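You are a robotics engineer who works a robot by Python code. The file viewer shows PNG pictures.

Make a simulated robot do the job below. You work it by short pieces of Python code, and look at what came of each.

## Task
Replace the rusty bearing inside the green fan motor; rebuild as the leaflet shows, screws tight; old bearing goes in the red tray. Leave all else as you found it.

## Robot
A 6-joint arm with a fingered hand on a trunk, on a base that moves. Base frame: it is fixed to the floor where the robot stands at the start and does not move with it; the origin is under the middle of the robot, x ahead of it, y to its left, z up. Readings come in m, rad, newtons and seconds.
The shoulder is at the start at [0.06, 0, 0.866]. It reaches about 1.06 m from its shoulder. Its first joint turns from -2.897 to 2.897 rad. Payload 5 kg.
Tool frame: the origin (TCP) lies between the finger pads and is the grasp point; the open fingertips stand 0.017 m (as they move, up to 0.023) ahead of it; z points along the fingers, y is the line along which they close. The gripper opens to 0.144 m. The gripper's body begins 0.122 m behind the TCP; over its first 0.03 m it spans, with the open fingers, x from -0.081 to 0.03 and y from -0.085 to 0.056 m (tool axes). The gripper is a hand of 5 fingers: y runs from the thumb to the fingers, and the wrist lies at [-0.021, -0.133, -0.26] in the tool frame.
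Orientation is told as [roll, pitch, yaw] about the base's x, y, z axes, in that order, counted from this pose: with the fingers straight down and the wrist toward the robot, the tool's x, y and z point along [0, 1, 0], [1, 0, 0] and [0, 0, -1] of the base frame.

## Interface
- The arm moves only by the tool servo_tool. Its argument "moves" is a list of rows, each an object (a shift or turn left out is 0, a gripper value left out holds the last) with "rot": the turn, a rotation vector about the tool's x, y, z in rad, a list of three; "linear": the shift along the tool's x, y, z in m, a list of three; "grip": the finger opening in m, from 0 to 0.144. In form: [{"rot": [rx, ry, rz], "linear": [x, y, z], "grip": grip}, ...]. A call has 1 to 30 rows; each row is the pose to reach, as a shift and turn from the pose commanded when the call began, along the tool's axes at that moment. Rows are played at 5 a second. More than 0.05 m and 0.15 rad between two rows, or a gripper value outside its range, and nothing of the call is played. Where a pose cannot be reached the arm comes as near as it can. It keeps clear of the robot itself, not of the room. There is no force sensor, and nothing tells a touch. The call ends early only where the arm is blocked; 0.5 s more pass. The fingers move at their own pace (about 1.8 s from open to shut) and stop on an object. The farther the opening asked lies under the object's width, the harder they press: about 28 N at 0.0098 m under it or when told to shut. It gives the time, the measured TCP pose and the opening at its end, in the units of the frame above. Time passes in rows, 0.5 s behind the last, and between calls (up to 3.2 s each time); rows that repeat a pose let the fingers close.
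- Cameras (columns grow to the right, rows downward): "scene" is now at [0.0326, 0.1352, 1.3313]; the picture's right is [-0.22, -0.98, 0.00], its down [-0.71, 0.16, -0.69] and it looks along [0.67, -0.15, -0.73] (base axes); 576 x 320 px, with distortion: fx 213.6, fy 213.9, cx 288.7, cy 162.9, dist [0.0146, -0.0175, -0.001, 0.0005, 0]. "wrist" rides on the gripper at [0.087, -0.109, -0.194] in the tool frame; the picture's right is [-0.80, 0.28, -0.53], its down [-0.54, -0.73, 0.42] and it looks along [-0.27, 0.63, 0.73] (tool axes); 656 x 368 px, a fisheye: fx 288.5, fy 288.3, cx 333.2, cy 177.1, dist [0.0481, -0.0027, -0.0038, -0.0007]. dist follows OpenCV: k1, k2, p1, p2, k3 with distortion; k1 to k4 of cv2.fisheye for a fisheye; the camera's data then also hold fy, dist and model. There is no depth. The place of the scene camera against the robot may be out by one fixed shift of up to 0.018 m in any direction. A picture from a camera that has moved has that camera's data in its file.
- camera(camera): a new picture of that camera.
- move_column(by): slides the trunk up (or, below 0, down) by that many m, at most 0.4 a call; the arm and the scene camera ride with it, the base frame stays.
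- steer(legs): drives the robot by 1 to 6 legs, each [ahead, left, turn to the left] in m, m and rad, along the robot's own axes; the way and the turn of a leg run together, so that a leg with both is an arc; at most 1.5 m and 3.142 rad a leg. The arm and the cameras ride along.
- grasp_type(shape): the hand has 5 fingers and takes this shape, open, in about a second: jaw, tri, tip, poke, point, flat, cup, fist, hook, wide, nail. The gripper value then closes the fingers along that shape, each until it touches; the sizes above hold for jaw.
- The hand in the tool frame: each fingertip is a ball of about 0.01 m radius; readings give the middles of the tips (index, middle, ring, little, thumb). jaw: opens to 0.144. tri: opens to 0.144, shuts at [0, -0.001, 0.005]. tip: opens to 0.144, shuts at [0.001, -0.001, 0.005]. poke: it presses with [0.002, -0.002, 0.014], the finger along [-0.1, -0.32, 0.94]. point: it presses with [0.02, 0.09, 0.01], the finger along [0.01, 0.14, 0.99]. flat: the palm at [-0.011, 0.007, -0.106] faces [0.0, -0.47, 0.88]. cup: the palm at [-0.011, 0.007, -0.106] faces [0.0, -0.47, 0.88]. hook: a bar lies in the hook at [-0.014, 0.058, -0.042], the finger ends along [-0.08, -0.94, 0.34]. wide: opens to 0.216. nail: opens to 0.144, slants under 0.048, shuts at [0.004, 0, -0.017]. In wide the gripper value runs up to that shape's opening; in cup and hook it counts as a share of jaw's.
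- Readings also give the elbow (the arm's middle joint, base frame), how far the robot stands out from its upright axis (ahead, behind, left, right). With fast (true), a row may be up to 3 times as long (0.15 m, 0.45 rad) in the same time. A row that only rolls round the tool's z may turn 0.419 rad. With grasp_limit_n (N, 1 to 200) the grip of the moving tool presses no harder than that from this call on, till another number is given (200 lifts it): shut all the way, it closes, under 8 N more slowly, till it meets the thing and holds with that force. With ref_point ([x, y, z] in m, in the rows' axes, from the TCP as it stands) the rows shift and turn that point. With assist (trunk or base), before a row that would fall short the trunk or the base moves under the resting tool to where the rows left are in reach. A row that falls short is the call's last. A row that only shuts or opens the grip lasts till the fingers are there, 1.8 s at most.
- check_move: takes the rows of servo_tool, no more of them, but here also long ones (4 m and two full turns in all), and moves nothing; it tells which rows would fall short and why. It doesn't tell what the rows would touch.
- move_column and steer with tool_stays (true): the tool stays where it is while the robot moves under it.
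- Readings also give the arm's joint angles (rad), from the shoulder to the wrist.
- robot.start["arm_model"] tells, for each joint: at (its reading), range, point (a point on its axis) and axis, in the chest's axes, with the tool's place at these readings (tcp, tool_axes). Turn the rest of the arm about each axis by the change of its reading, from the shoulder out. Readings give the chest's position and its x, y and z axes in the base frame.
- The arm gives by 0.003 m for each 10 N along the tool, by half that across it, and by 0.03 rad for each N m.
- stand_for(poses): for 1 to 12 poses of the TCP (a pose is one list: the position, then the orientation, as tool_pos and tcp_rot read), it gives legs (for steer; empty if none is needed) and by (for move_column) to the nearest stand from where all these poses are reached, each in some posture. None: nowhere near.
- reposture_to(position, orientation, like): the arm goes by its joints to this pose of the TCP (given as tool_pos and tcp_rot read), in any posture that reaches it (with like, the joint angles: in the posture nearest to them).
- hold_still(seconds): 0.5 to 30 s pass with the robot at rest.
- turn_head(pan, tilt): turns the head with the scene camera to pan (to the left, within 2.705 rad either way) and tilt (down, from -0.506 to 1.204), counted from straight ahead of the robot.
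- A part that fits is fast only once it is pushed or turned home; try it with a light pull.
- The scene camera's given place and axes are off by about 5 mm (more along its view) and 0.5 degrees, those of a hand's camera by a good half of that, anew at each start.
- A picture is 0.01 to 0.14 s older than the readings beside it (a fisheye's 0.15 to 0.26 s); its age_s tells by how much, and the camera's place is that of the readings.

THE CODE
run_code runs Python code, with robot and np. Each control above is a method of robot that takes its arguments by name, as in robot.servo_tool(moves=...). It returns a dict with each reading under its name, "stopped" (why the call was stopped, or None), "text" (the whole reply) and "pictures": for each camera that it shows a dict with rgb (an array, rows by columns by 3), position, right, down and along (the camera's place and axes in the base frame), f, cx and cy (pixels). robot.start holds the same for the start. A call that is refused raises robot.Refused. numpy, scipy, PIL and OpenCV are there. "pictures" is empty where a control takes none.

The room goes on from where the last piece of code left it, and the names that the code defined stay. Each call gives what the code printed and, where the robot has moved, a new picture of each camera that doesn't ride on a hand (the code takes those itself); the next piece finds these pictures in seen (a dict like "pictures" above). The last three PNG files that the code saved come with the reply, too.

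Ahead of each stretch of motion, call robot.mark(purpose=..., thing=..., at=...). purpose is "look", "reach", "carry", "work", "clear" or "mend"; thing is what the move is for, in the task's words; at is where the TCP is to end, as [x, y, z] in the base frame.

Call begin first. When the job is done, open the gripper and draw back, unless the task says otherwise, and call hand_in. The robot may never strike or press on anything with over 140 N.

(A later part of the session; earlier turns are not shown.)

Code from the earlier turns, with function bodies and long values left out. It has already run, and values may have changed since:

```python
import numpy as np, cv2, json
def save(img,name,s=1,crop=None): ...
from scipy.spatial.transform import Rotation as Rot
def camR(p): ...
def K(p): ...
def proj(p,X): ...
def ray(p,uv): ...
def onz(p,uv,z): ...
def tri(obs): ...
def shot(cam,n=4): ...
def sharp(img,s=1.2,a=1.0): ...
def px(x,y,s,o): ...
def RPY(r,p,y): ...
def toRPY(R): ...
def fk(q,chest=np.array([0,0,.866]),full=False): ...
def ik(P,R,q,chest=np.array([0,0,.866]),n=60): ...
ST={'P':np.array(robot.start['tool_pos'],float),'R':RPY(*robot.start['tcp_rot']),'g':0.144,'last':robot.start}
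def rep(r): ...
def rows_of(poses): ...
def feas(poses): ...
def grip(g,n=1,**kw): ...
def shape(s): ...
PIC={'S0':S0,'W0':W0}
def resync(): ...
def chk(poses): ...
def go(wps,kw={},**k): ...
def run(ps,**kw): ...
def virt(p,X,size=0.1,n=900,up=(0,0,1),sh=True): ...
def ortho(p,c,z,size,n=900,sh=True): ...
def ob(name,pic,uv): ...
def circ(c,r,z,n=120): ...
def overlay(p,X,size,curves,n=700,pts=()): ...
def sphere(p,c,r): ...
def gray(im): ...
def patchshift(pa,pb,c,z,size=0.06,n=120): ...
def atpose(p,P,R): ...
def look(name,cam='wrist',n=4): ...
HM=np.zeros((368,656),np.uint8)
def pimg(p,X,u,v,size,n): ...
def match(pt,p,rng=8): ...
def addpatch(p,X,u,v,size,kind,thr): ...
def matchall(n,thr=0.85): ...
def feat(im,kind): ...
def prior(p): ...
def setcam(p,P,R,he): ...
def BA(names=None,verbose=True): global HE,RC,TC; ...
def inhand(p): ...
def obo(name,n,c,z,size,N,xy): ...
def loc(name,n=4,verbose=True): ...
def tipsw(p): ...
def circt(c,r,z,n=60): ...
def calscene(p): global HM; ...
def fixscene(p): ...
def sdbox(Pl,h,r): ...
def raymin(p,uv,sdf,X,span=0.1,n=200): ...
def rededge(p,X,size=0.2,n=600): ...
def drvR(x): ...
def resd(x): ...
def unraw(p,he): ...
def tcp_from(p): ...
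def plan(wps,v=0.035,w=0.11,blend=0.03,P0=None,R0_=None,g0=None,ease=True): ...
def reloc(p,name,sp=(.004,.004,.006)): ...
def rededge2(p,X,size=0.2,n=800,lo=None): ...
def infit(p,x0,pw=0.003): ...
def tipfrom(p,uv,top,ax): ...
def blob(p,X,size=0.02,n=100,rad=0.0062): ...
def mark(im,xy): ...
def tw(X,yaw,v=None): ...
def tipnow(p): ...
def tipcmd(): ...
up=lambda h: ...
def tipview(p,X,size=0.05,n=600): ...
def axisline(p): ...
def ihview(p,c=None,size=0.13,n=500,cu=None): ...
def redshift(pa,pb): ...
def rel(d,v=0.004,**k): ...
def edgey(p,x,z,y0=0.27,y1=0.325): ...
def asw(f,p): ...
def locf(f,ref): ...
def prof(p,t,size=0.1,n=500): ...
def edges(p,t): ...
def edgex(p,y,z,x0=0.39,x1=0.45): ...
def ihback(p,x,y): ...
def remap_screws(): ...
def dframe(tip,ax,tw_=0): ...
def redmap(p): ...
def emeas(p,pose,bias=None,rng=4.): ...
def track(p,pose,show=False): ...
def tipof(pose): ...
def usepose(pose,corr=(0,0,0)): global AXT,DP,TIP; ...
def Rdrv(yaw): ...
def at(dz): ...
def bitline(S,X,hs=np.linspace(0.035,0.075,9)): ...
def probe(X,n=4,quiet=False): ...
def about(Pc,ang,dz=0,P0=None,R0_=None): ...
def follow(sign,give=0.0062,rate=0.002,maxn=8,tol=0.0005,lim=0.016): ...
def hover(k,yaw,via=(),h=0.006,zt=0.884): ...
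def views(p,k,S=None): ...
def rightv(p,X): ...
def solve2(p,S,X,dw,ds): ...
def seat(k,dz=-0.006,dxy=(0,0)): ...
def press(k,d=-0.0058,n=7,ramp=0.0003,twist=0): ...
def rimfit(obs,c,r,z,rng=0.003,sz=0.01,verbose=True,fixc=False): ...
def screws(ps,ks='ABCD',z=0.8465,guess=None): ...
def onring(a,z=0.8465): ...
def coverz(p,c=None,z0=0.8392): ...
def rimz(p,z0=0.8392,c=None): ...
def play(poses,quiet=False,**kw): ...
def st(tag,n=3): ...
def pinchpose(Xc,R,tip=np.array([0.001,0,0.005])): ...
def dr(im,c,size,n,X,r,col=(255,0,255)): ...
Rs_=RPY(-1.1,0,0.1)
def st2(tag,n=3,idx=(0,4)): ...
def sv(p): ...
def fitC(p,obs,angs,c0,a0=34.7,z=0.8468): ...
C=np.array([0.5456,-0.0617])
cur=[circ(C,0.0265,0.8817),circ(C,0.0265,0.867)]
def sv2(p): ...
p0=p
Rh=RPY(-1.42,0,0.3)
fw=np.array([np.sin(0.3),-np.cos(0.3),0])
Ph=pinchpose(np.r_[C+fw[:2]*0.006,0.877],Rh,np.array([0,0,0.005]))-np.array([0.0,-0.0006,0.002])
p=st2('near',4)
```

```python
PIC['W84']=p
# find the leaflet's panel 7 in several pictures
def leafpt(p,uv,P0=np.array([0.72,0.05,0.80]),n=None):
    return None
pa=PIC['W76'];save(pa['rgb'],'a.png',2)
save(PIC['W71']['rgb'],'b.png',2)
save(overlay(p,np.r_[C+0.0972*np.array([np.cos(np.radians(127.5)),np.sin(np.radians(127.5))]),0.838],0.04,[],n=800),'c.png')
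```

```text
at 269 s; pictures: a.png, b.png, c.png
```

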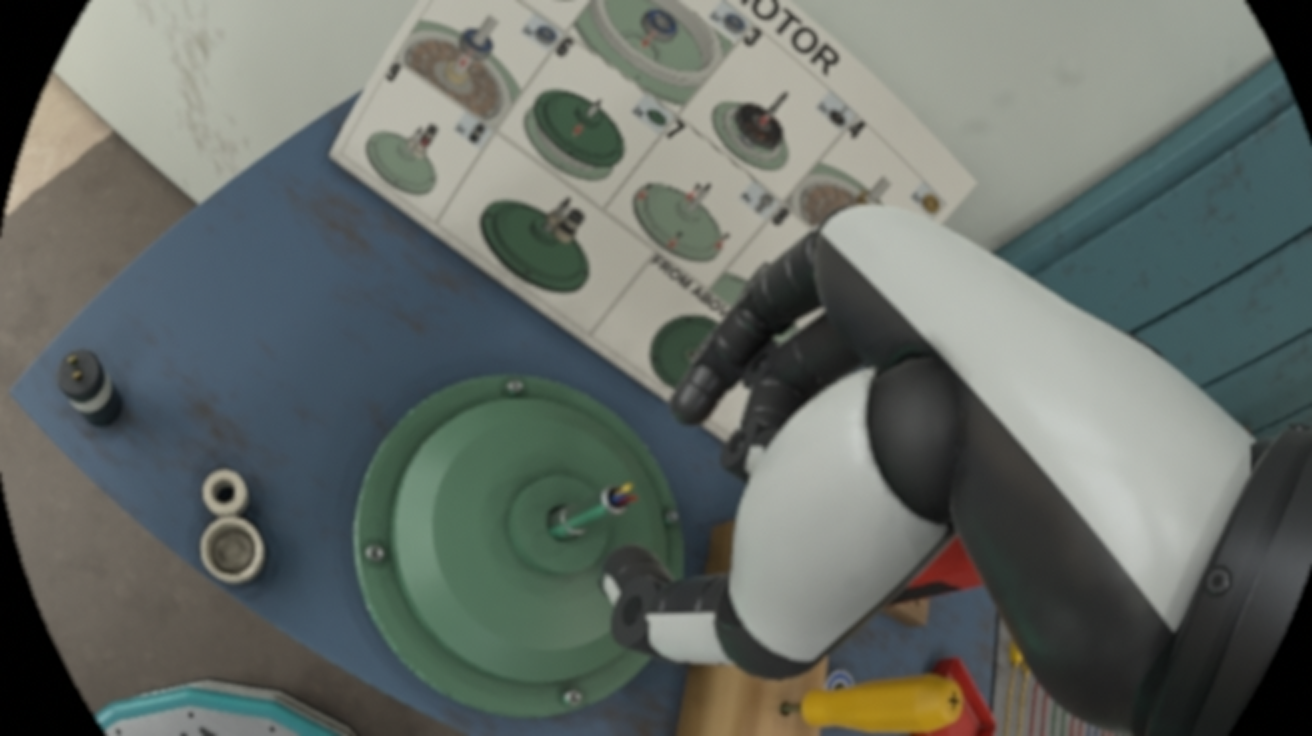

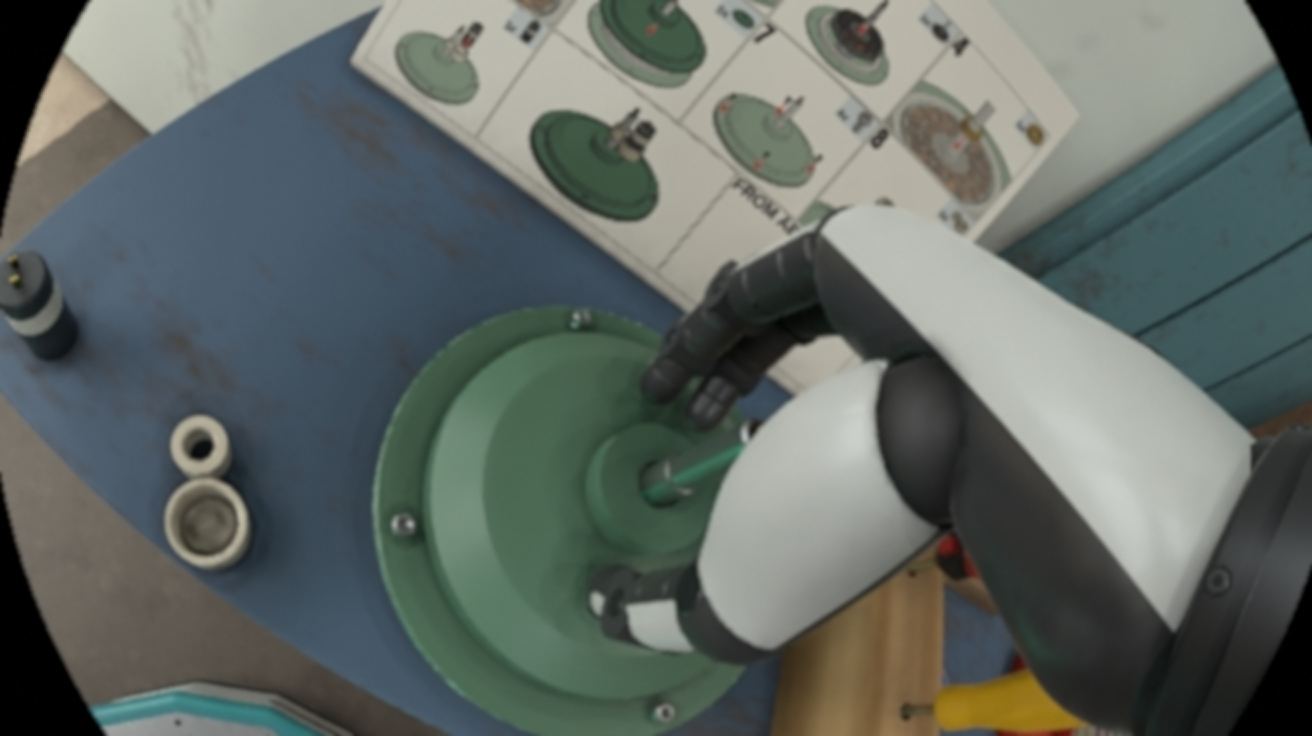

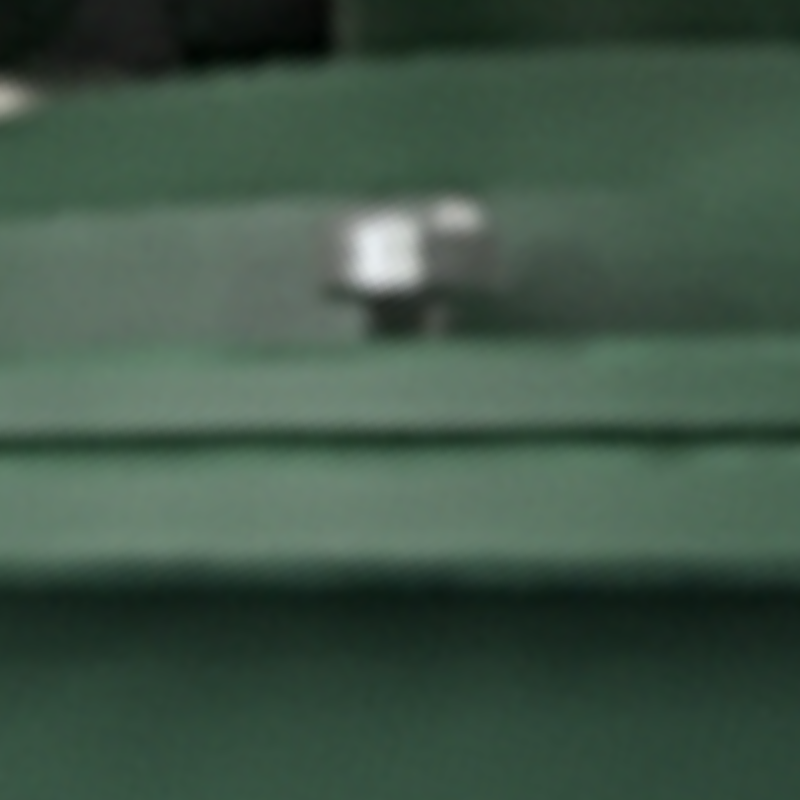

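```python
Xi,e=tri([(PIC['W71'],np.array([430.,57.])),(PIC['W76'],np.array([382.,102.]))]);print(Xi,e)
L=[]
for k,q in PIC.items():
    if not k.startswith('W') or k=='Wt': continue
    uv=proj(q,Xi)[0]
    if 15<uv[0]<640 and 15<uv[1]<352 and not HM[int(uv[1]),int(uv[0])]: L.append((np.linalg.norm(q['position']-Xi),k))
L.sort();print([(round(a,2),k) for a,k in L[:16]])
ims=[virt(PIC[k],Xi,0.06,380)[0] for a,k in L[:12]]
save(np.vstack([np.hstack(ims[i:i+4]) for i in (0,4,8)]),'a.png')
```

```text
[ 0.7849 -0.051   0.9628] [array([1.5, 1.6]), array([-1.3, -1.3])]
[(np.float64(0.33), 'W65'), (np.float64(0.33), 'W67'), (np.float64(0.33), 'W66'), (np.float64(0.34), 'W64'), (np.float64(0.34), 'W63'), (np.float64(0.37), 'W15'), (np.float64(0.37), 'W77'), (np.float64(0.38), 'W78'), (np.float64(0.38), 'W71'), (np.float64(0.38), 'W72'), (np.float64(0.39), 'W75'), (np.float64(0.39), 'W74'), (np.float64(0.39), 'W73'), (np.float64(0.39), 'W70'), (np.float64(0.39), 'W69'), (np.float64(0.39), 'W4')]
at 269 s; pictures: a.png
```

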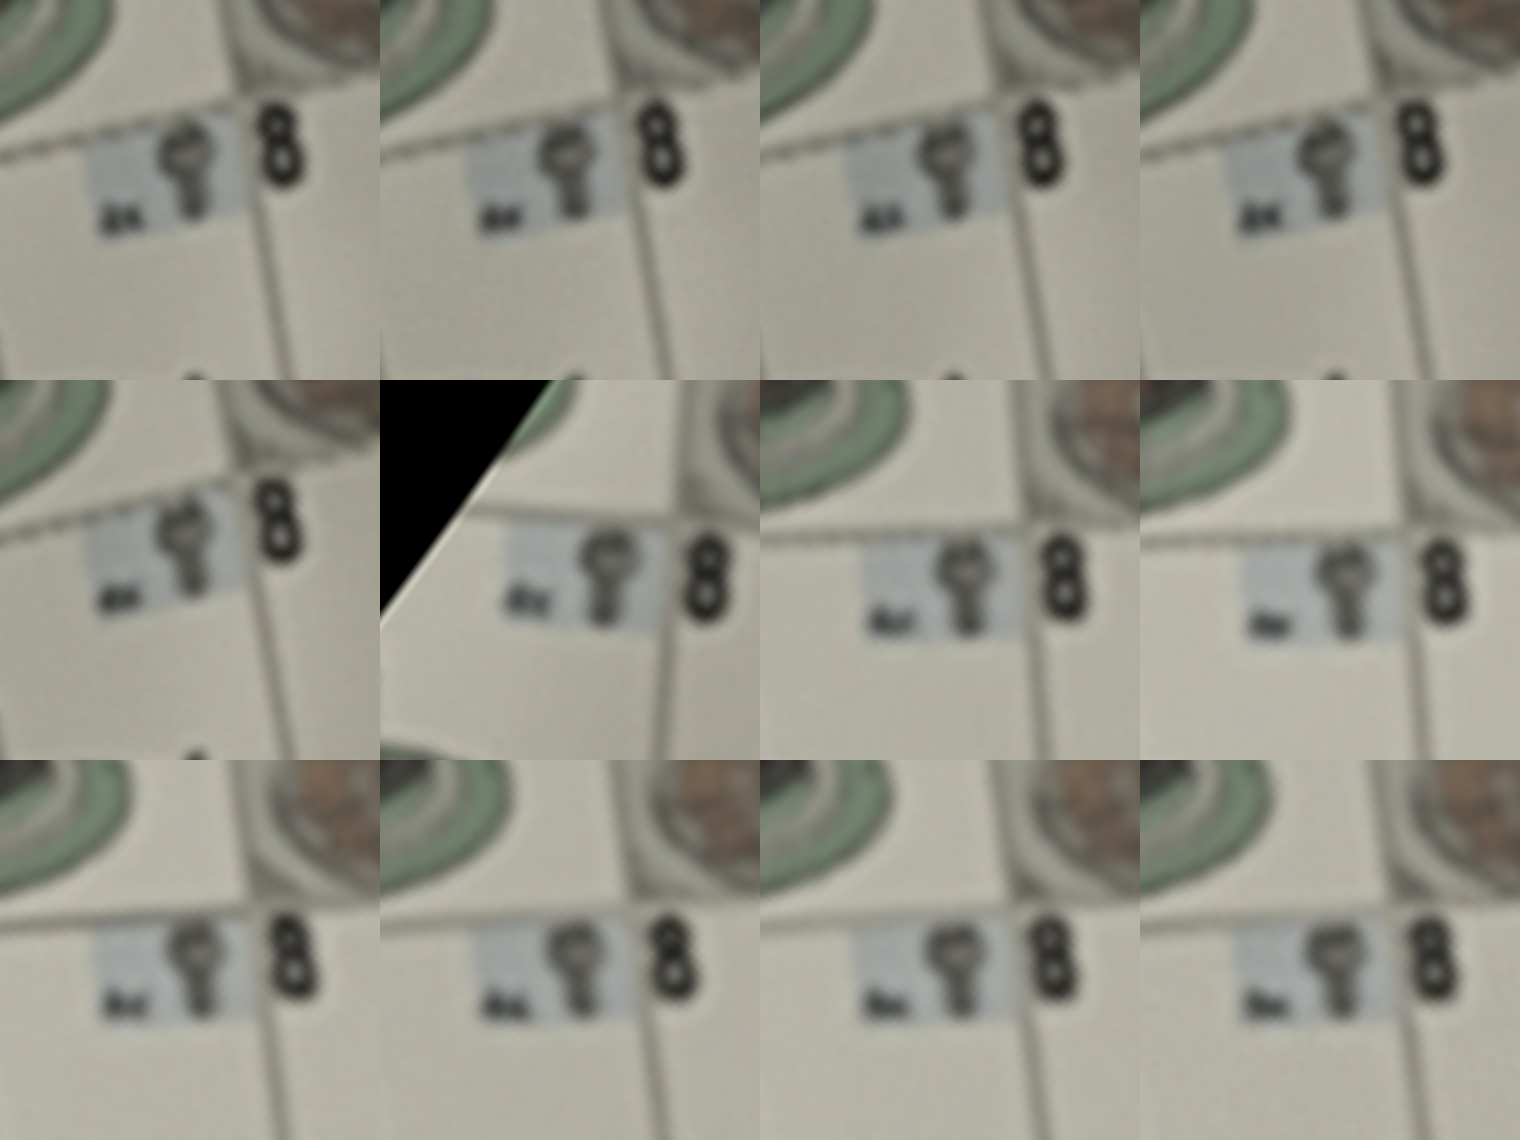

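```python
go([(ST['P']-up(0.0085)-fw*0.001,Rh,0.058)],v=0.005)
p0=st2('low',3);print(p0['tips'][[0,4]].tolist())
grip(0.03,grasp_limit_n=24)
p=st2('24N',3);print(p['tips'][[0,4]].tolist())
def sv3(p): return overlay(p,[C[0],C[1],0.86],0.2,cur+[circ(C,0.1074,0.8392,300)],n=1200,pts=tipsw(p)[[0,4]])[330:880]
save(np.vstack([sv3(p0),sv3(p)]),'b.png')
```

```text
t 270.6 pos [0.5463, -0.0619, 0.8743] rot [-1.419, 0.002, 0.306] w 0.0583 | err mm [ 0.7 -0.7  1. ] mrad [0. 2. 6.] stopped None
   low w 0.0583 give [ 1.1 -0.9  2.9] drot [-0.  0.  3.] tips-C [[40.8, 5.9], [-37.0, -16.5]] z [0.8745 0.8768]
[[0.0007, 0.0398, 0.006], [-0.0013, -0.0412, 0.0039]]
t 271.3 pos [0.5462, -0.062, 0.8747] rot [-1.421, -0.001, 0.304] w 0.0412 | err mm [ 0.6 -0.8  1.4] mrad [-1. -1.  4.] stopped None
   24N w 0.0412 give [ 0.9 -0.8  4.3] drot [-2. -3.  3.] tips-C [[31.0, 2.7], [-30.4, -14.3]] z [0.8759 0.8788]
[[0.0008, 0.0296, 0.0063], [-0.0019, -0.0341, 0.0038]]
at 271 s; pictures: scene, b.png
```

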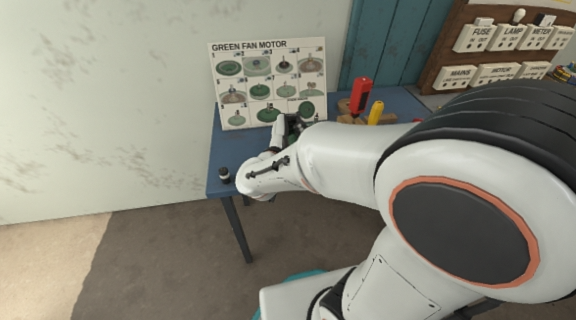

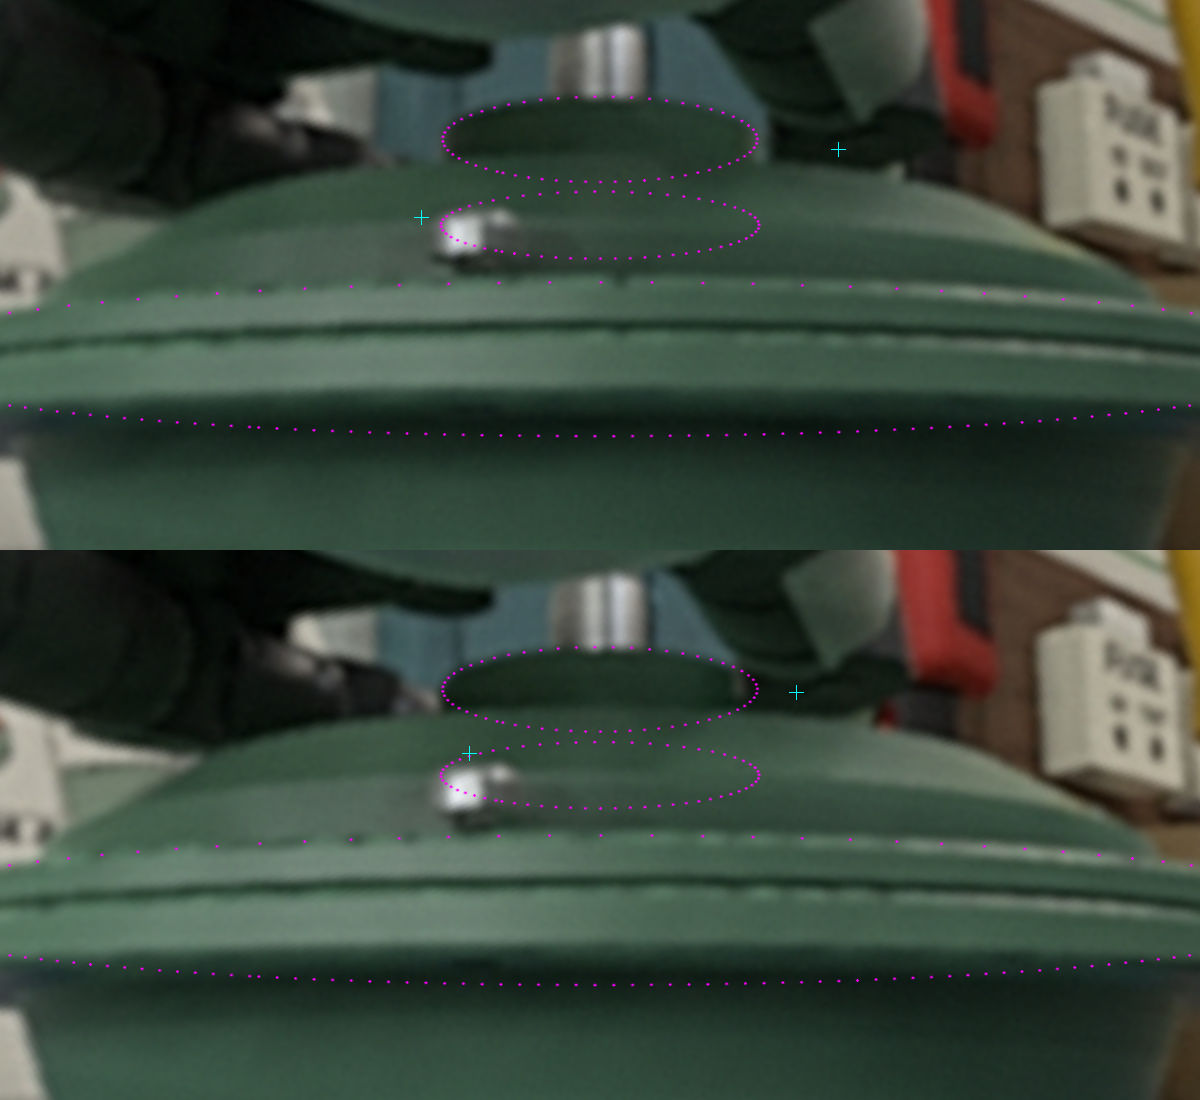

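```python
Pcov=ST['P'].copy();print(Pcov)
robot.mark(purpose='work',thing='top cover of the green fan motor',at=list(Pcov+up(0.01)))
p0=p
rel([0,0,0.004],v=0.004)
p=st2('+4',3);print(p['tips'][[0,4]].tolist())
save(np.vstack([sv3(p0),sv3(p)]),'b.png')
```

```text
[ 0.5456 -0.0612  0.8733]
t 272.2 pos [0.5463, -0.064, 0.8802] rot [-1.42, 0.0, 0.311] w 0.0352 | err mm [ 0.7 -2.8  2.9] mrad [-0. -0. 11.] stopped None
   +4 w 0.0352 give [ 0.6 -1.5  4.1] drot [ 0. -4. 10.] tips-C [[27.8, 3.2], [-27.2, -14.3]] z [0.8815 0.883 ]
[[-0.0006, 0.0271, 0.0043], [-0.0023, -0.0306, 0.0039]]
at 272 s; pictures: scene, b.png
```

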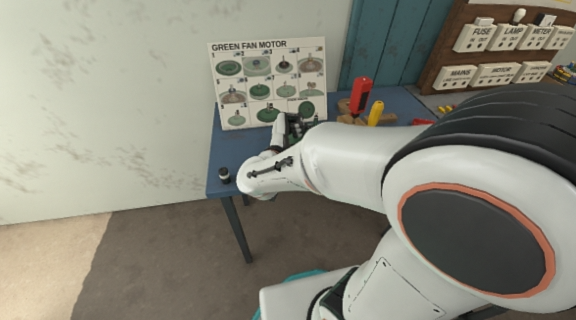

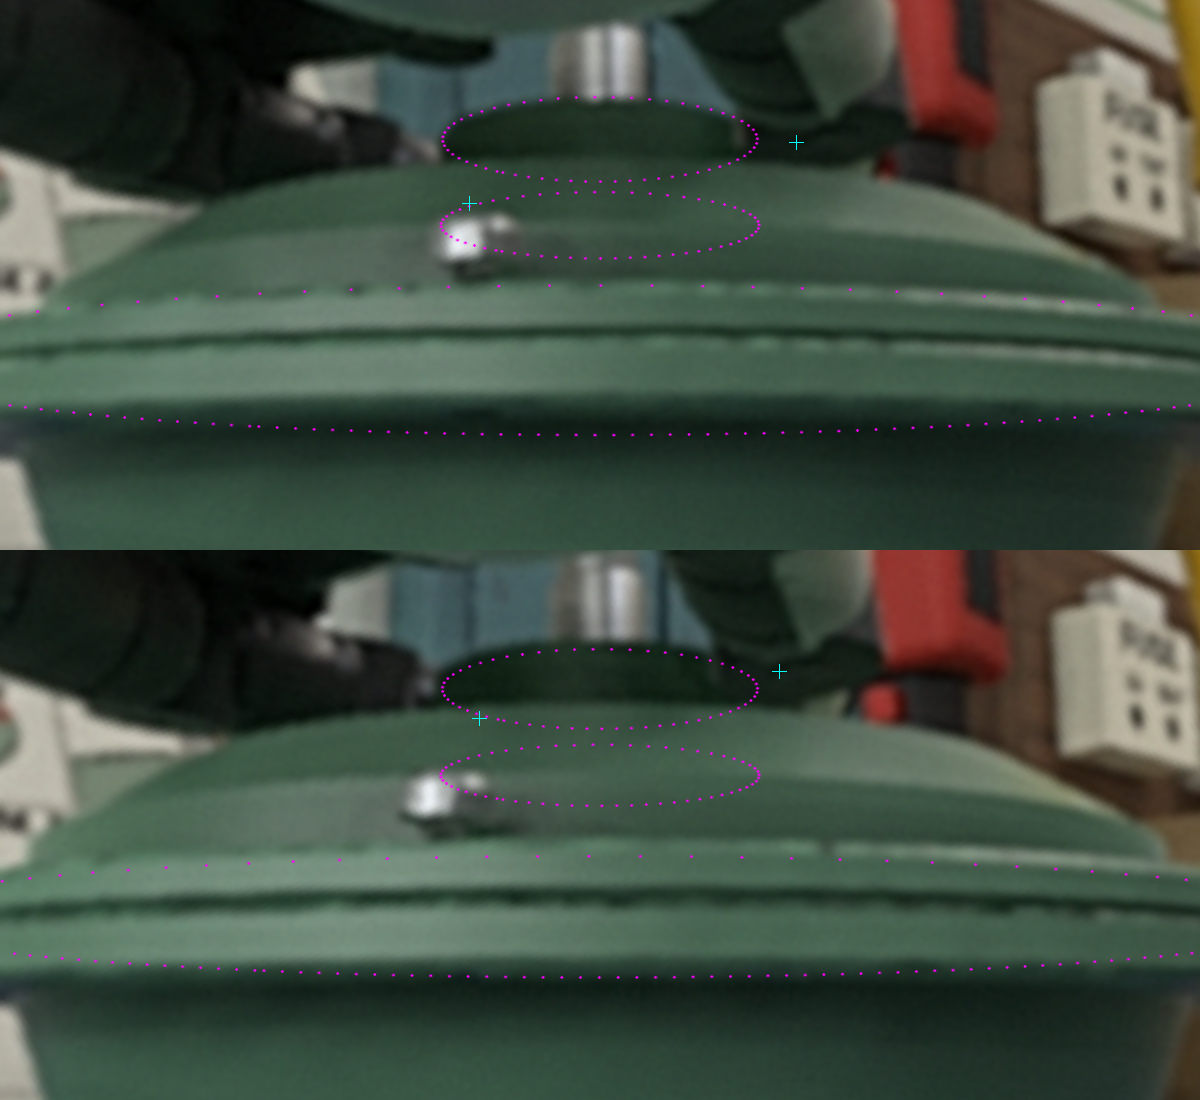

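```python
r=robot.hold_still(seconds=0.5);ST['last']=r;rep(r)
p=st2('rest',6);print(p['tips'].tolist())
Cn=C-fw[:2]*0.008
save(np.vstack([overlay(q,[c[0],c[1],0.85],0.28,[circ(c,0.0265,0.8817),circ(c,0.1074,0.8392,300)],n=1300,pts=tipsw(q)[[0,4]])[350:950] for q,c in ((p0,C),(p,Cn))]),'b.png')
```

```text
t 272.7 pos [0.5461, -0.0638, 0.8803] rot [-1.42, 0.001, 0.311] w 0.0343 | err mm [ 0.5 -2.6  3. ] mrad [-0.  1. 11.] stopped None
   rest w 0.0343 give [ 0.9 -1.8  3.7] drot [-0. -1.  8.] tips-C [[28.5, 1.0], [-27.7, -15.4]] z [0.8807 0.8821]
[[-0.0007, 0.0269, 0.0062], [-0.0116, -0.0045, -0.0839], [-0.0367, -0.0054, -0.0932], [-0.0522, -0.0081, -0.1003], [-0.0019, -0.0316, 0.0045]]
at 273 s; pictures: scene, b.png
```

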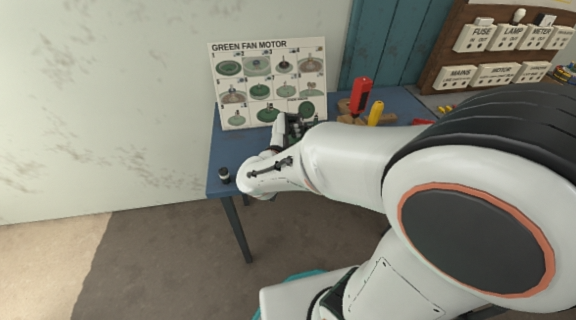

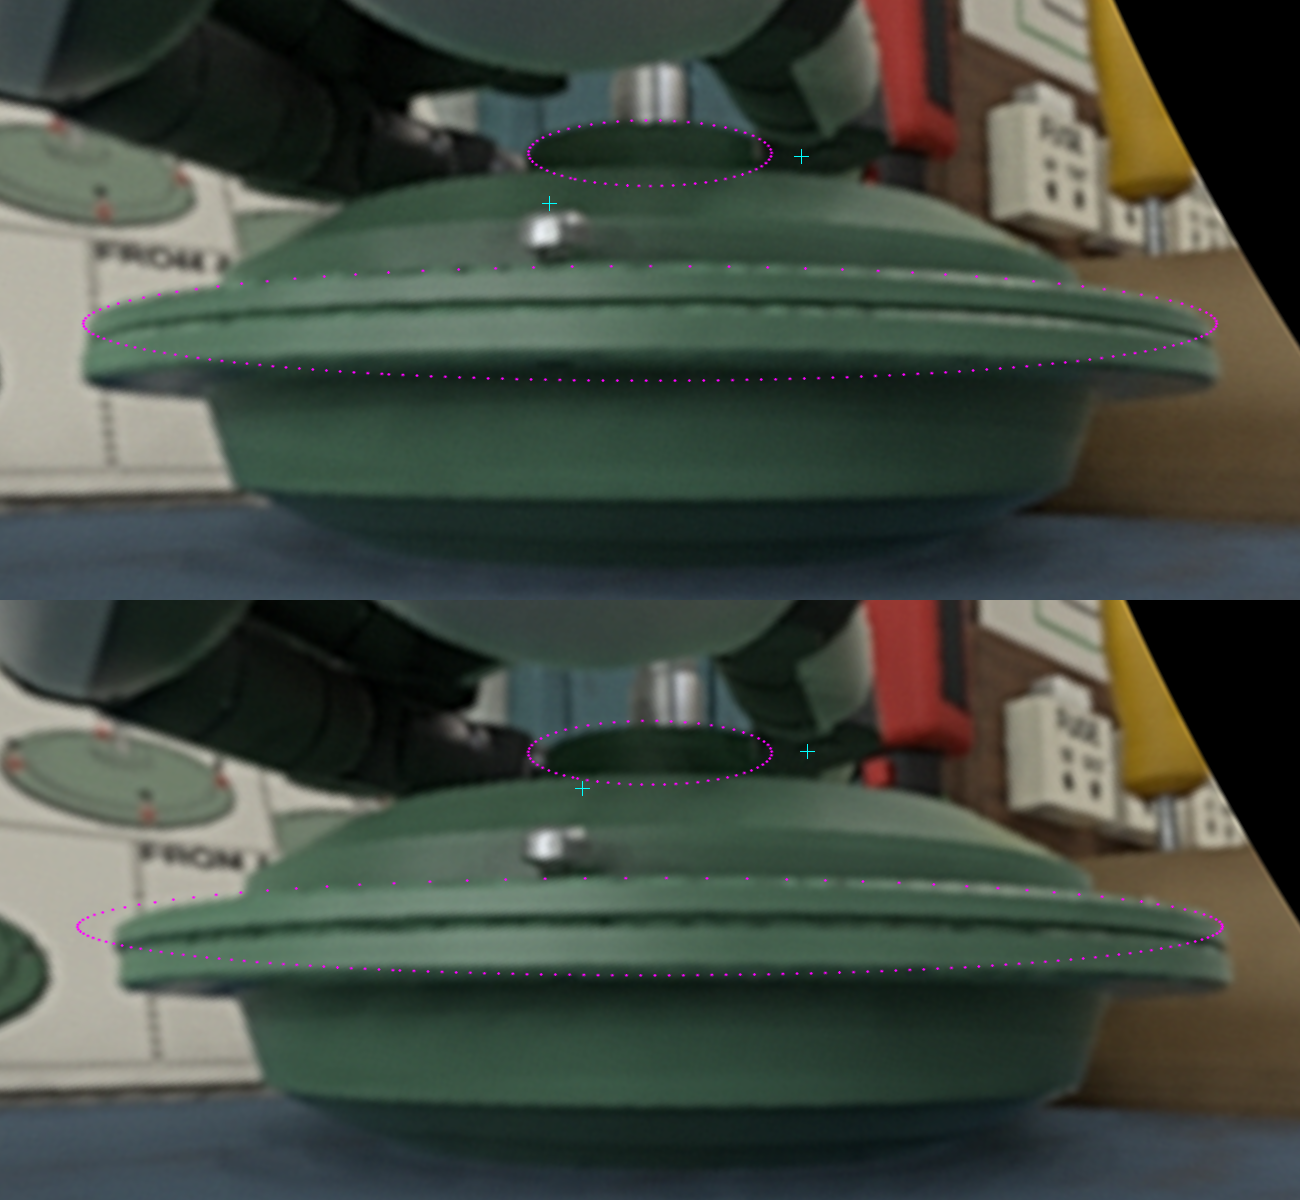

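```python
p=loc('W85',10)
def ends(q,c):
    d=q['position'][:2]-c;D=np.linalg.norm(d);a0=np.arctan2(d[1],d[0]);t=np.arccos(0.1074/D)
    return np.hstack([overlay(q,np.r_[c+0.1074*np.array([np.cos(a),np.sin(a)]),0.835],0.04,[],n=500) for a in (a0-t,a0,a0+t)])
save(np.vstack([ends(PIC['W84'],C),ends(p0,C),ends(p,C)]),'a.png')
```

```text
W85 8 pose [ 0.5465 -0.063   0.881 ] [-1.4203 -0.0008  0.3083] vs cmd [ 0.9 -1.8  3.7] [-0.  -0.8  8.3]
at 273 s; pictures: a.png
```

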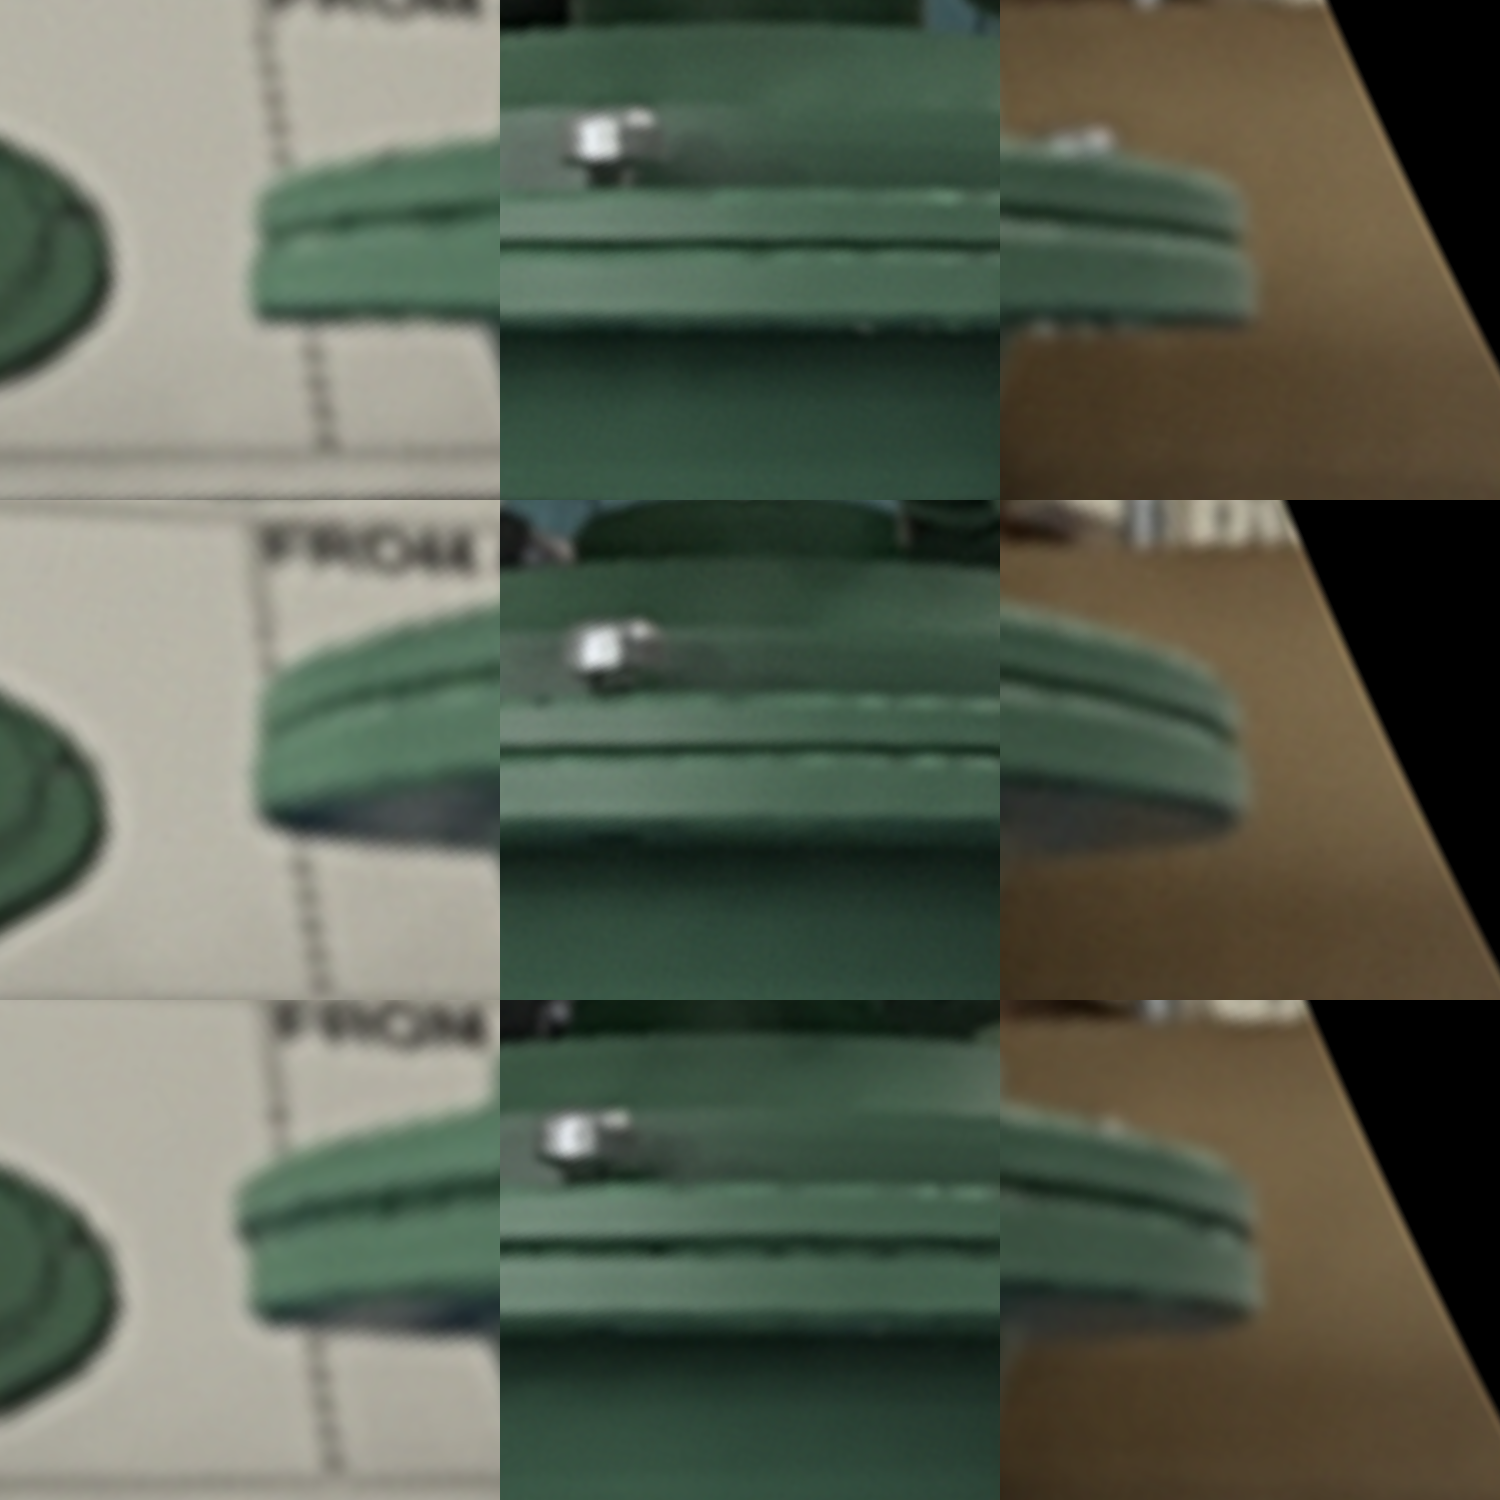

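```python
robot.mark(purpose='mend',thing='top cover of the green fan motor',at=[C[0],C[1],0.872])
grip(0.064,quiet=True)
p0=loc('W86',5)
Ru=RPY(0.15,0,0.1)
Pu=np.array([C[0],C[1]-0.003,0.945])
go([(np.array([C[0],C[1],0.93]),RPY(-1.3,0,0.28)),(np.array([C[0],C[1],0.955]),RPY(-0.6,0,0.2)),(Pu,Ru,0.1)],v=0.02,w=0.13,blend=0.015)
shape('nail')
p=loc('W87',6)
save(np.vstack([ends(PIC['W85'],C),ends(p0,C)]),'a.png')
save(p['rgb'],'b.png',2)
```

```text
W86 8 pose [ 0.5465 -0.0616  0.88  ] [-1.4198 -0.0004  0.3018] vs cmd [ 0.9 -0.5  2.8] [ 0.3 -0.4  1.8]
t 277.8 pos [0.5464, -0.067, 0.9482] rot [0.152, -0.004, 0.103] w 0.1019 | err mm [ 0.8 -2.3  3.2] mrad [ 2. -4.  3.] stopped None
t 278.7 pos [0.5464, -0.0671, 0.9481] rot [0.152, -0.003, 0.103] w 0.1369 | err mm [ 0.8 -2.4  3.1] mrad [ 2. -3.  3.] stopped None
[[-0.0002, 0.08, 0.0037], [-0.0132, -0.0049, -0.0673], [-0.0368, -0.0103, -0.0791], [-0.0518, -0.0109, -0.0882], [-0.0001, -0.0831, 0.0025]]
W87 43 pose [ 0.5468 -0.0658  0.9474] [ 0.1518 -0.0024  0.103 ] vs cmd [ 1.2 -1.1  2.4] [ 2.  -2.2  3. ]
at 281 s; pictures: scene, a.png, b.png
```

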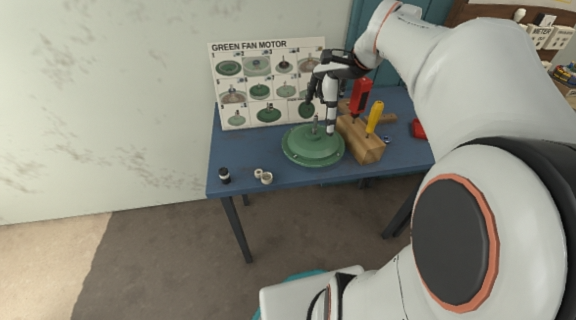

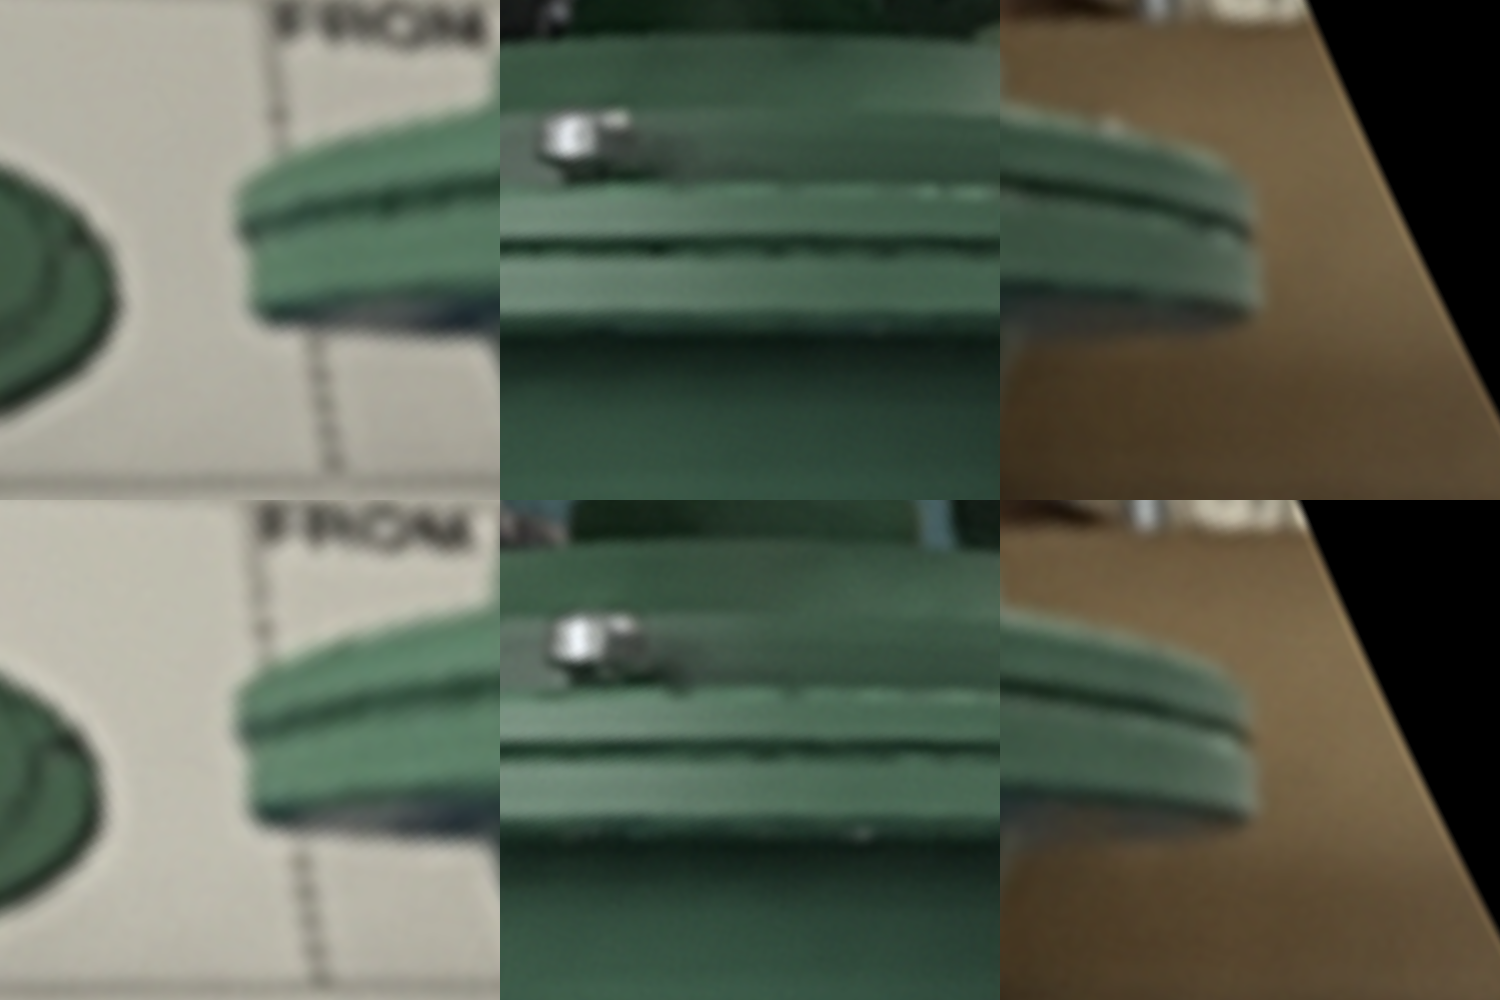

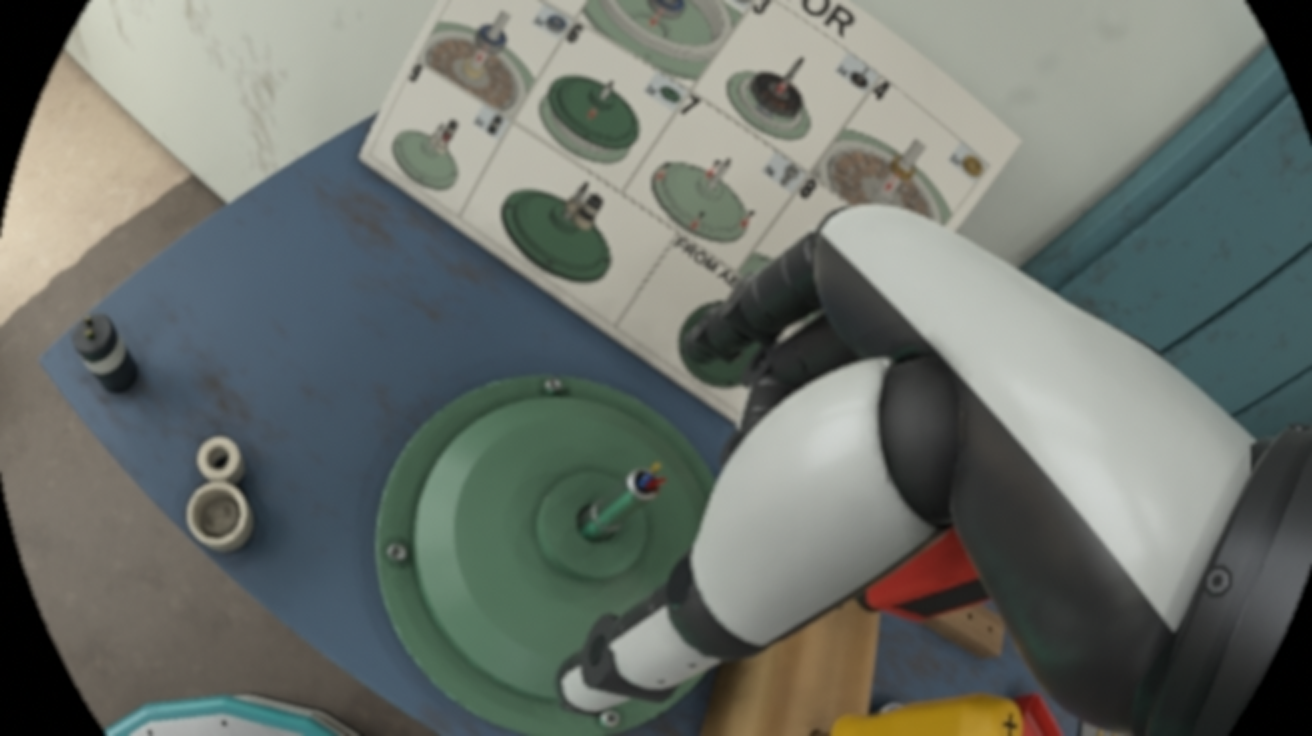

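```python
print(rimz(p,c=C))
x=rimfit([(p,-170,170)],C,0.0265,0.8817,rng=0.003,sz=1e-5)
print(x)
Cc=x[:2]
save(np.hstack([overlay(p,[C[0],C[1],0.89],0.1,[circ(Cc,0.0265,0.8817),circ(C,0.0075,0.8817),circ(C,0.006,0.944),circ(C,0.0075,0.901)],n=800),ortho(p,C,0.8817,0.07,800)[0]]),'a.png')
im,bk=ortho(p,C,0.8392,0.30,1000);save(im,'b.png')
```

```text
[ 0.5444 -0.0596  0.8396]
circle [ 0.5447 -0.0599  0.0271  0.8817] 46 0.3
[ 0.5447 -0.0599  0.0271  0.8817]
at 281 s; pictures: a.png, b.png
```

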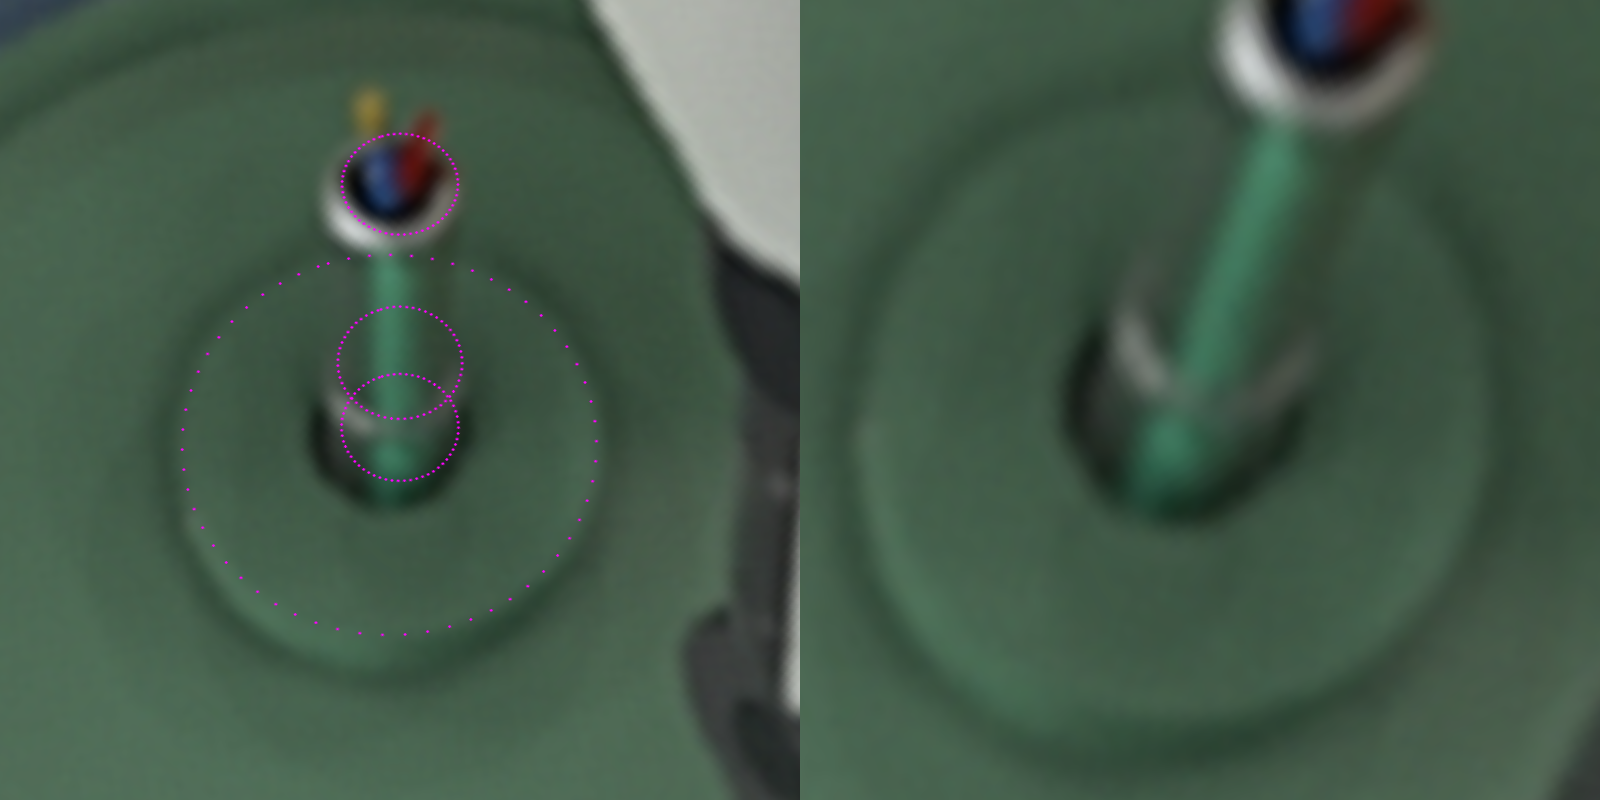

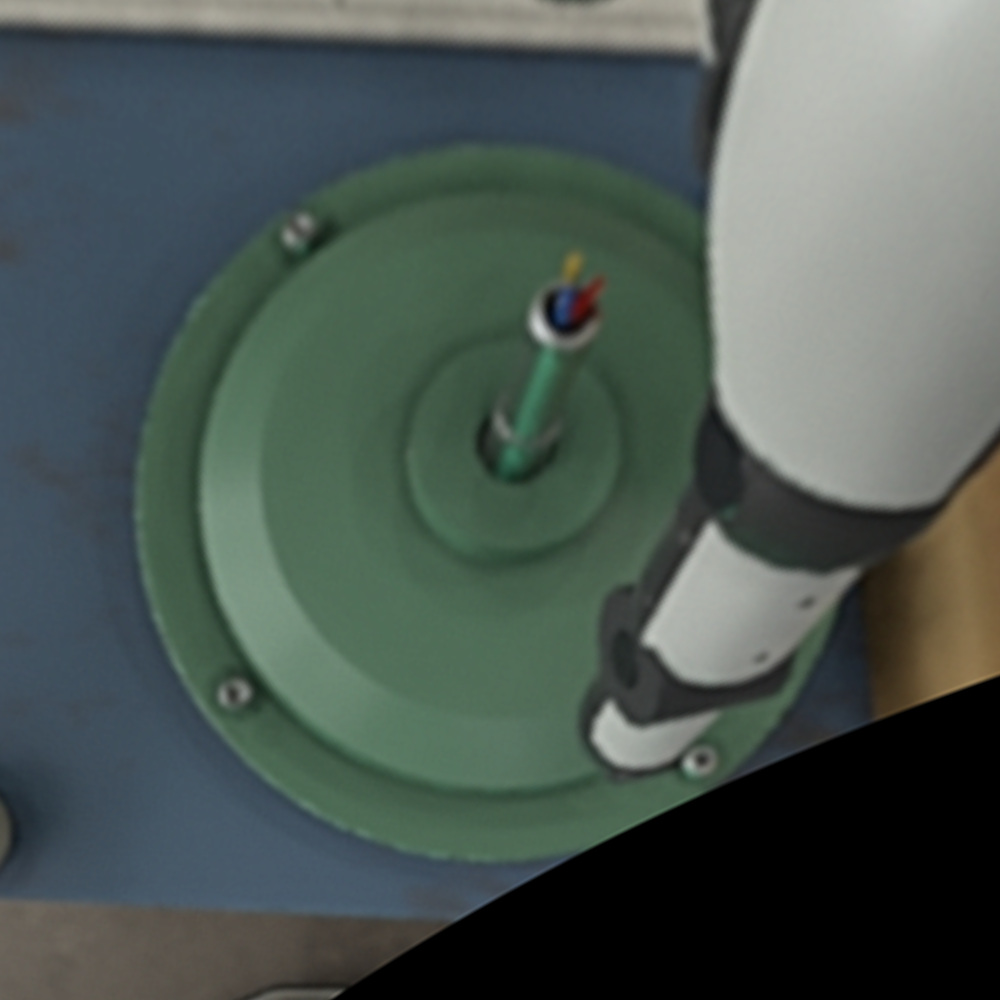

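```python
Cc=np.array([0.5446,-0.0598]);cur=[circ(Cc,0.0265,0.8817),circ(Cc,0.0265,0.867)]
Pu=pinchpose(np.r_[Cc,0.872],Ru,np.array([0.0005,0,-0.002]))-np.array([0.0010,-0.0012,0.0013]);print(Pu)
robot.mark(purpose='reach',thing='top cover of the green fan motor (hub, nail pinch)',at=list(Pu))
go([(Pu+up(0.03),Ru,0.07),(Pu+up(0.006),Ru,0.059)],v=0.014,kw=dict(grasp_limit_n=200))
def st3(tag,n=3):
    p=loc('Wt',n,verbose=False);p['use']=False;t=tipsw(p)[[0,4]];rz=rimz(p,c=Cc)
    print('  ',tag,'w %.4f'%ST['last']['gripper_width'],'give',np.round((p['pose'][0]-ST['P'])*1000,1),'drot',np.round(Rot.from_matrix(p['pose'][1]@ST['R'].T).as_rotvec()*1000),'tips-rim',np.round((t[:,:2]-rz[:2])*1000,1).tolist(),'z',np.round(t[:,2],4),'rim',rz,'tool z',p['tips'][[0,4],2]);return p
p=st3('near')
def sv4(p): return overlay(p,[Cc[0],Cc[1],0.875],0.13,cur,n=800,pts=tipsw(p)[[0,4]])
save(sv4(p),'a.png')
```

```text
[ 0.5436 -0.0588  0.8686]
t 283.7 pos [0.5434, -0.0594, 0.8763] rot [0.152, 0.009, 0.102] w 0.06 | err mm [-0.2 -0.6  1.7] mrad [1. 9. 2.] stopped None
   near w 0.0600 give [ 1.5 -1.4  5.5] drot [0. 2. 2.] tips-rim [[39.7, 2.0], [-39.5, -5.3]] z [0.8865 0.8853] rim [ 0.5447 -0.0595  0.8398] tool z [-0.0065 -0.0051]
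at 284 s; pictures: scene, a.png
```

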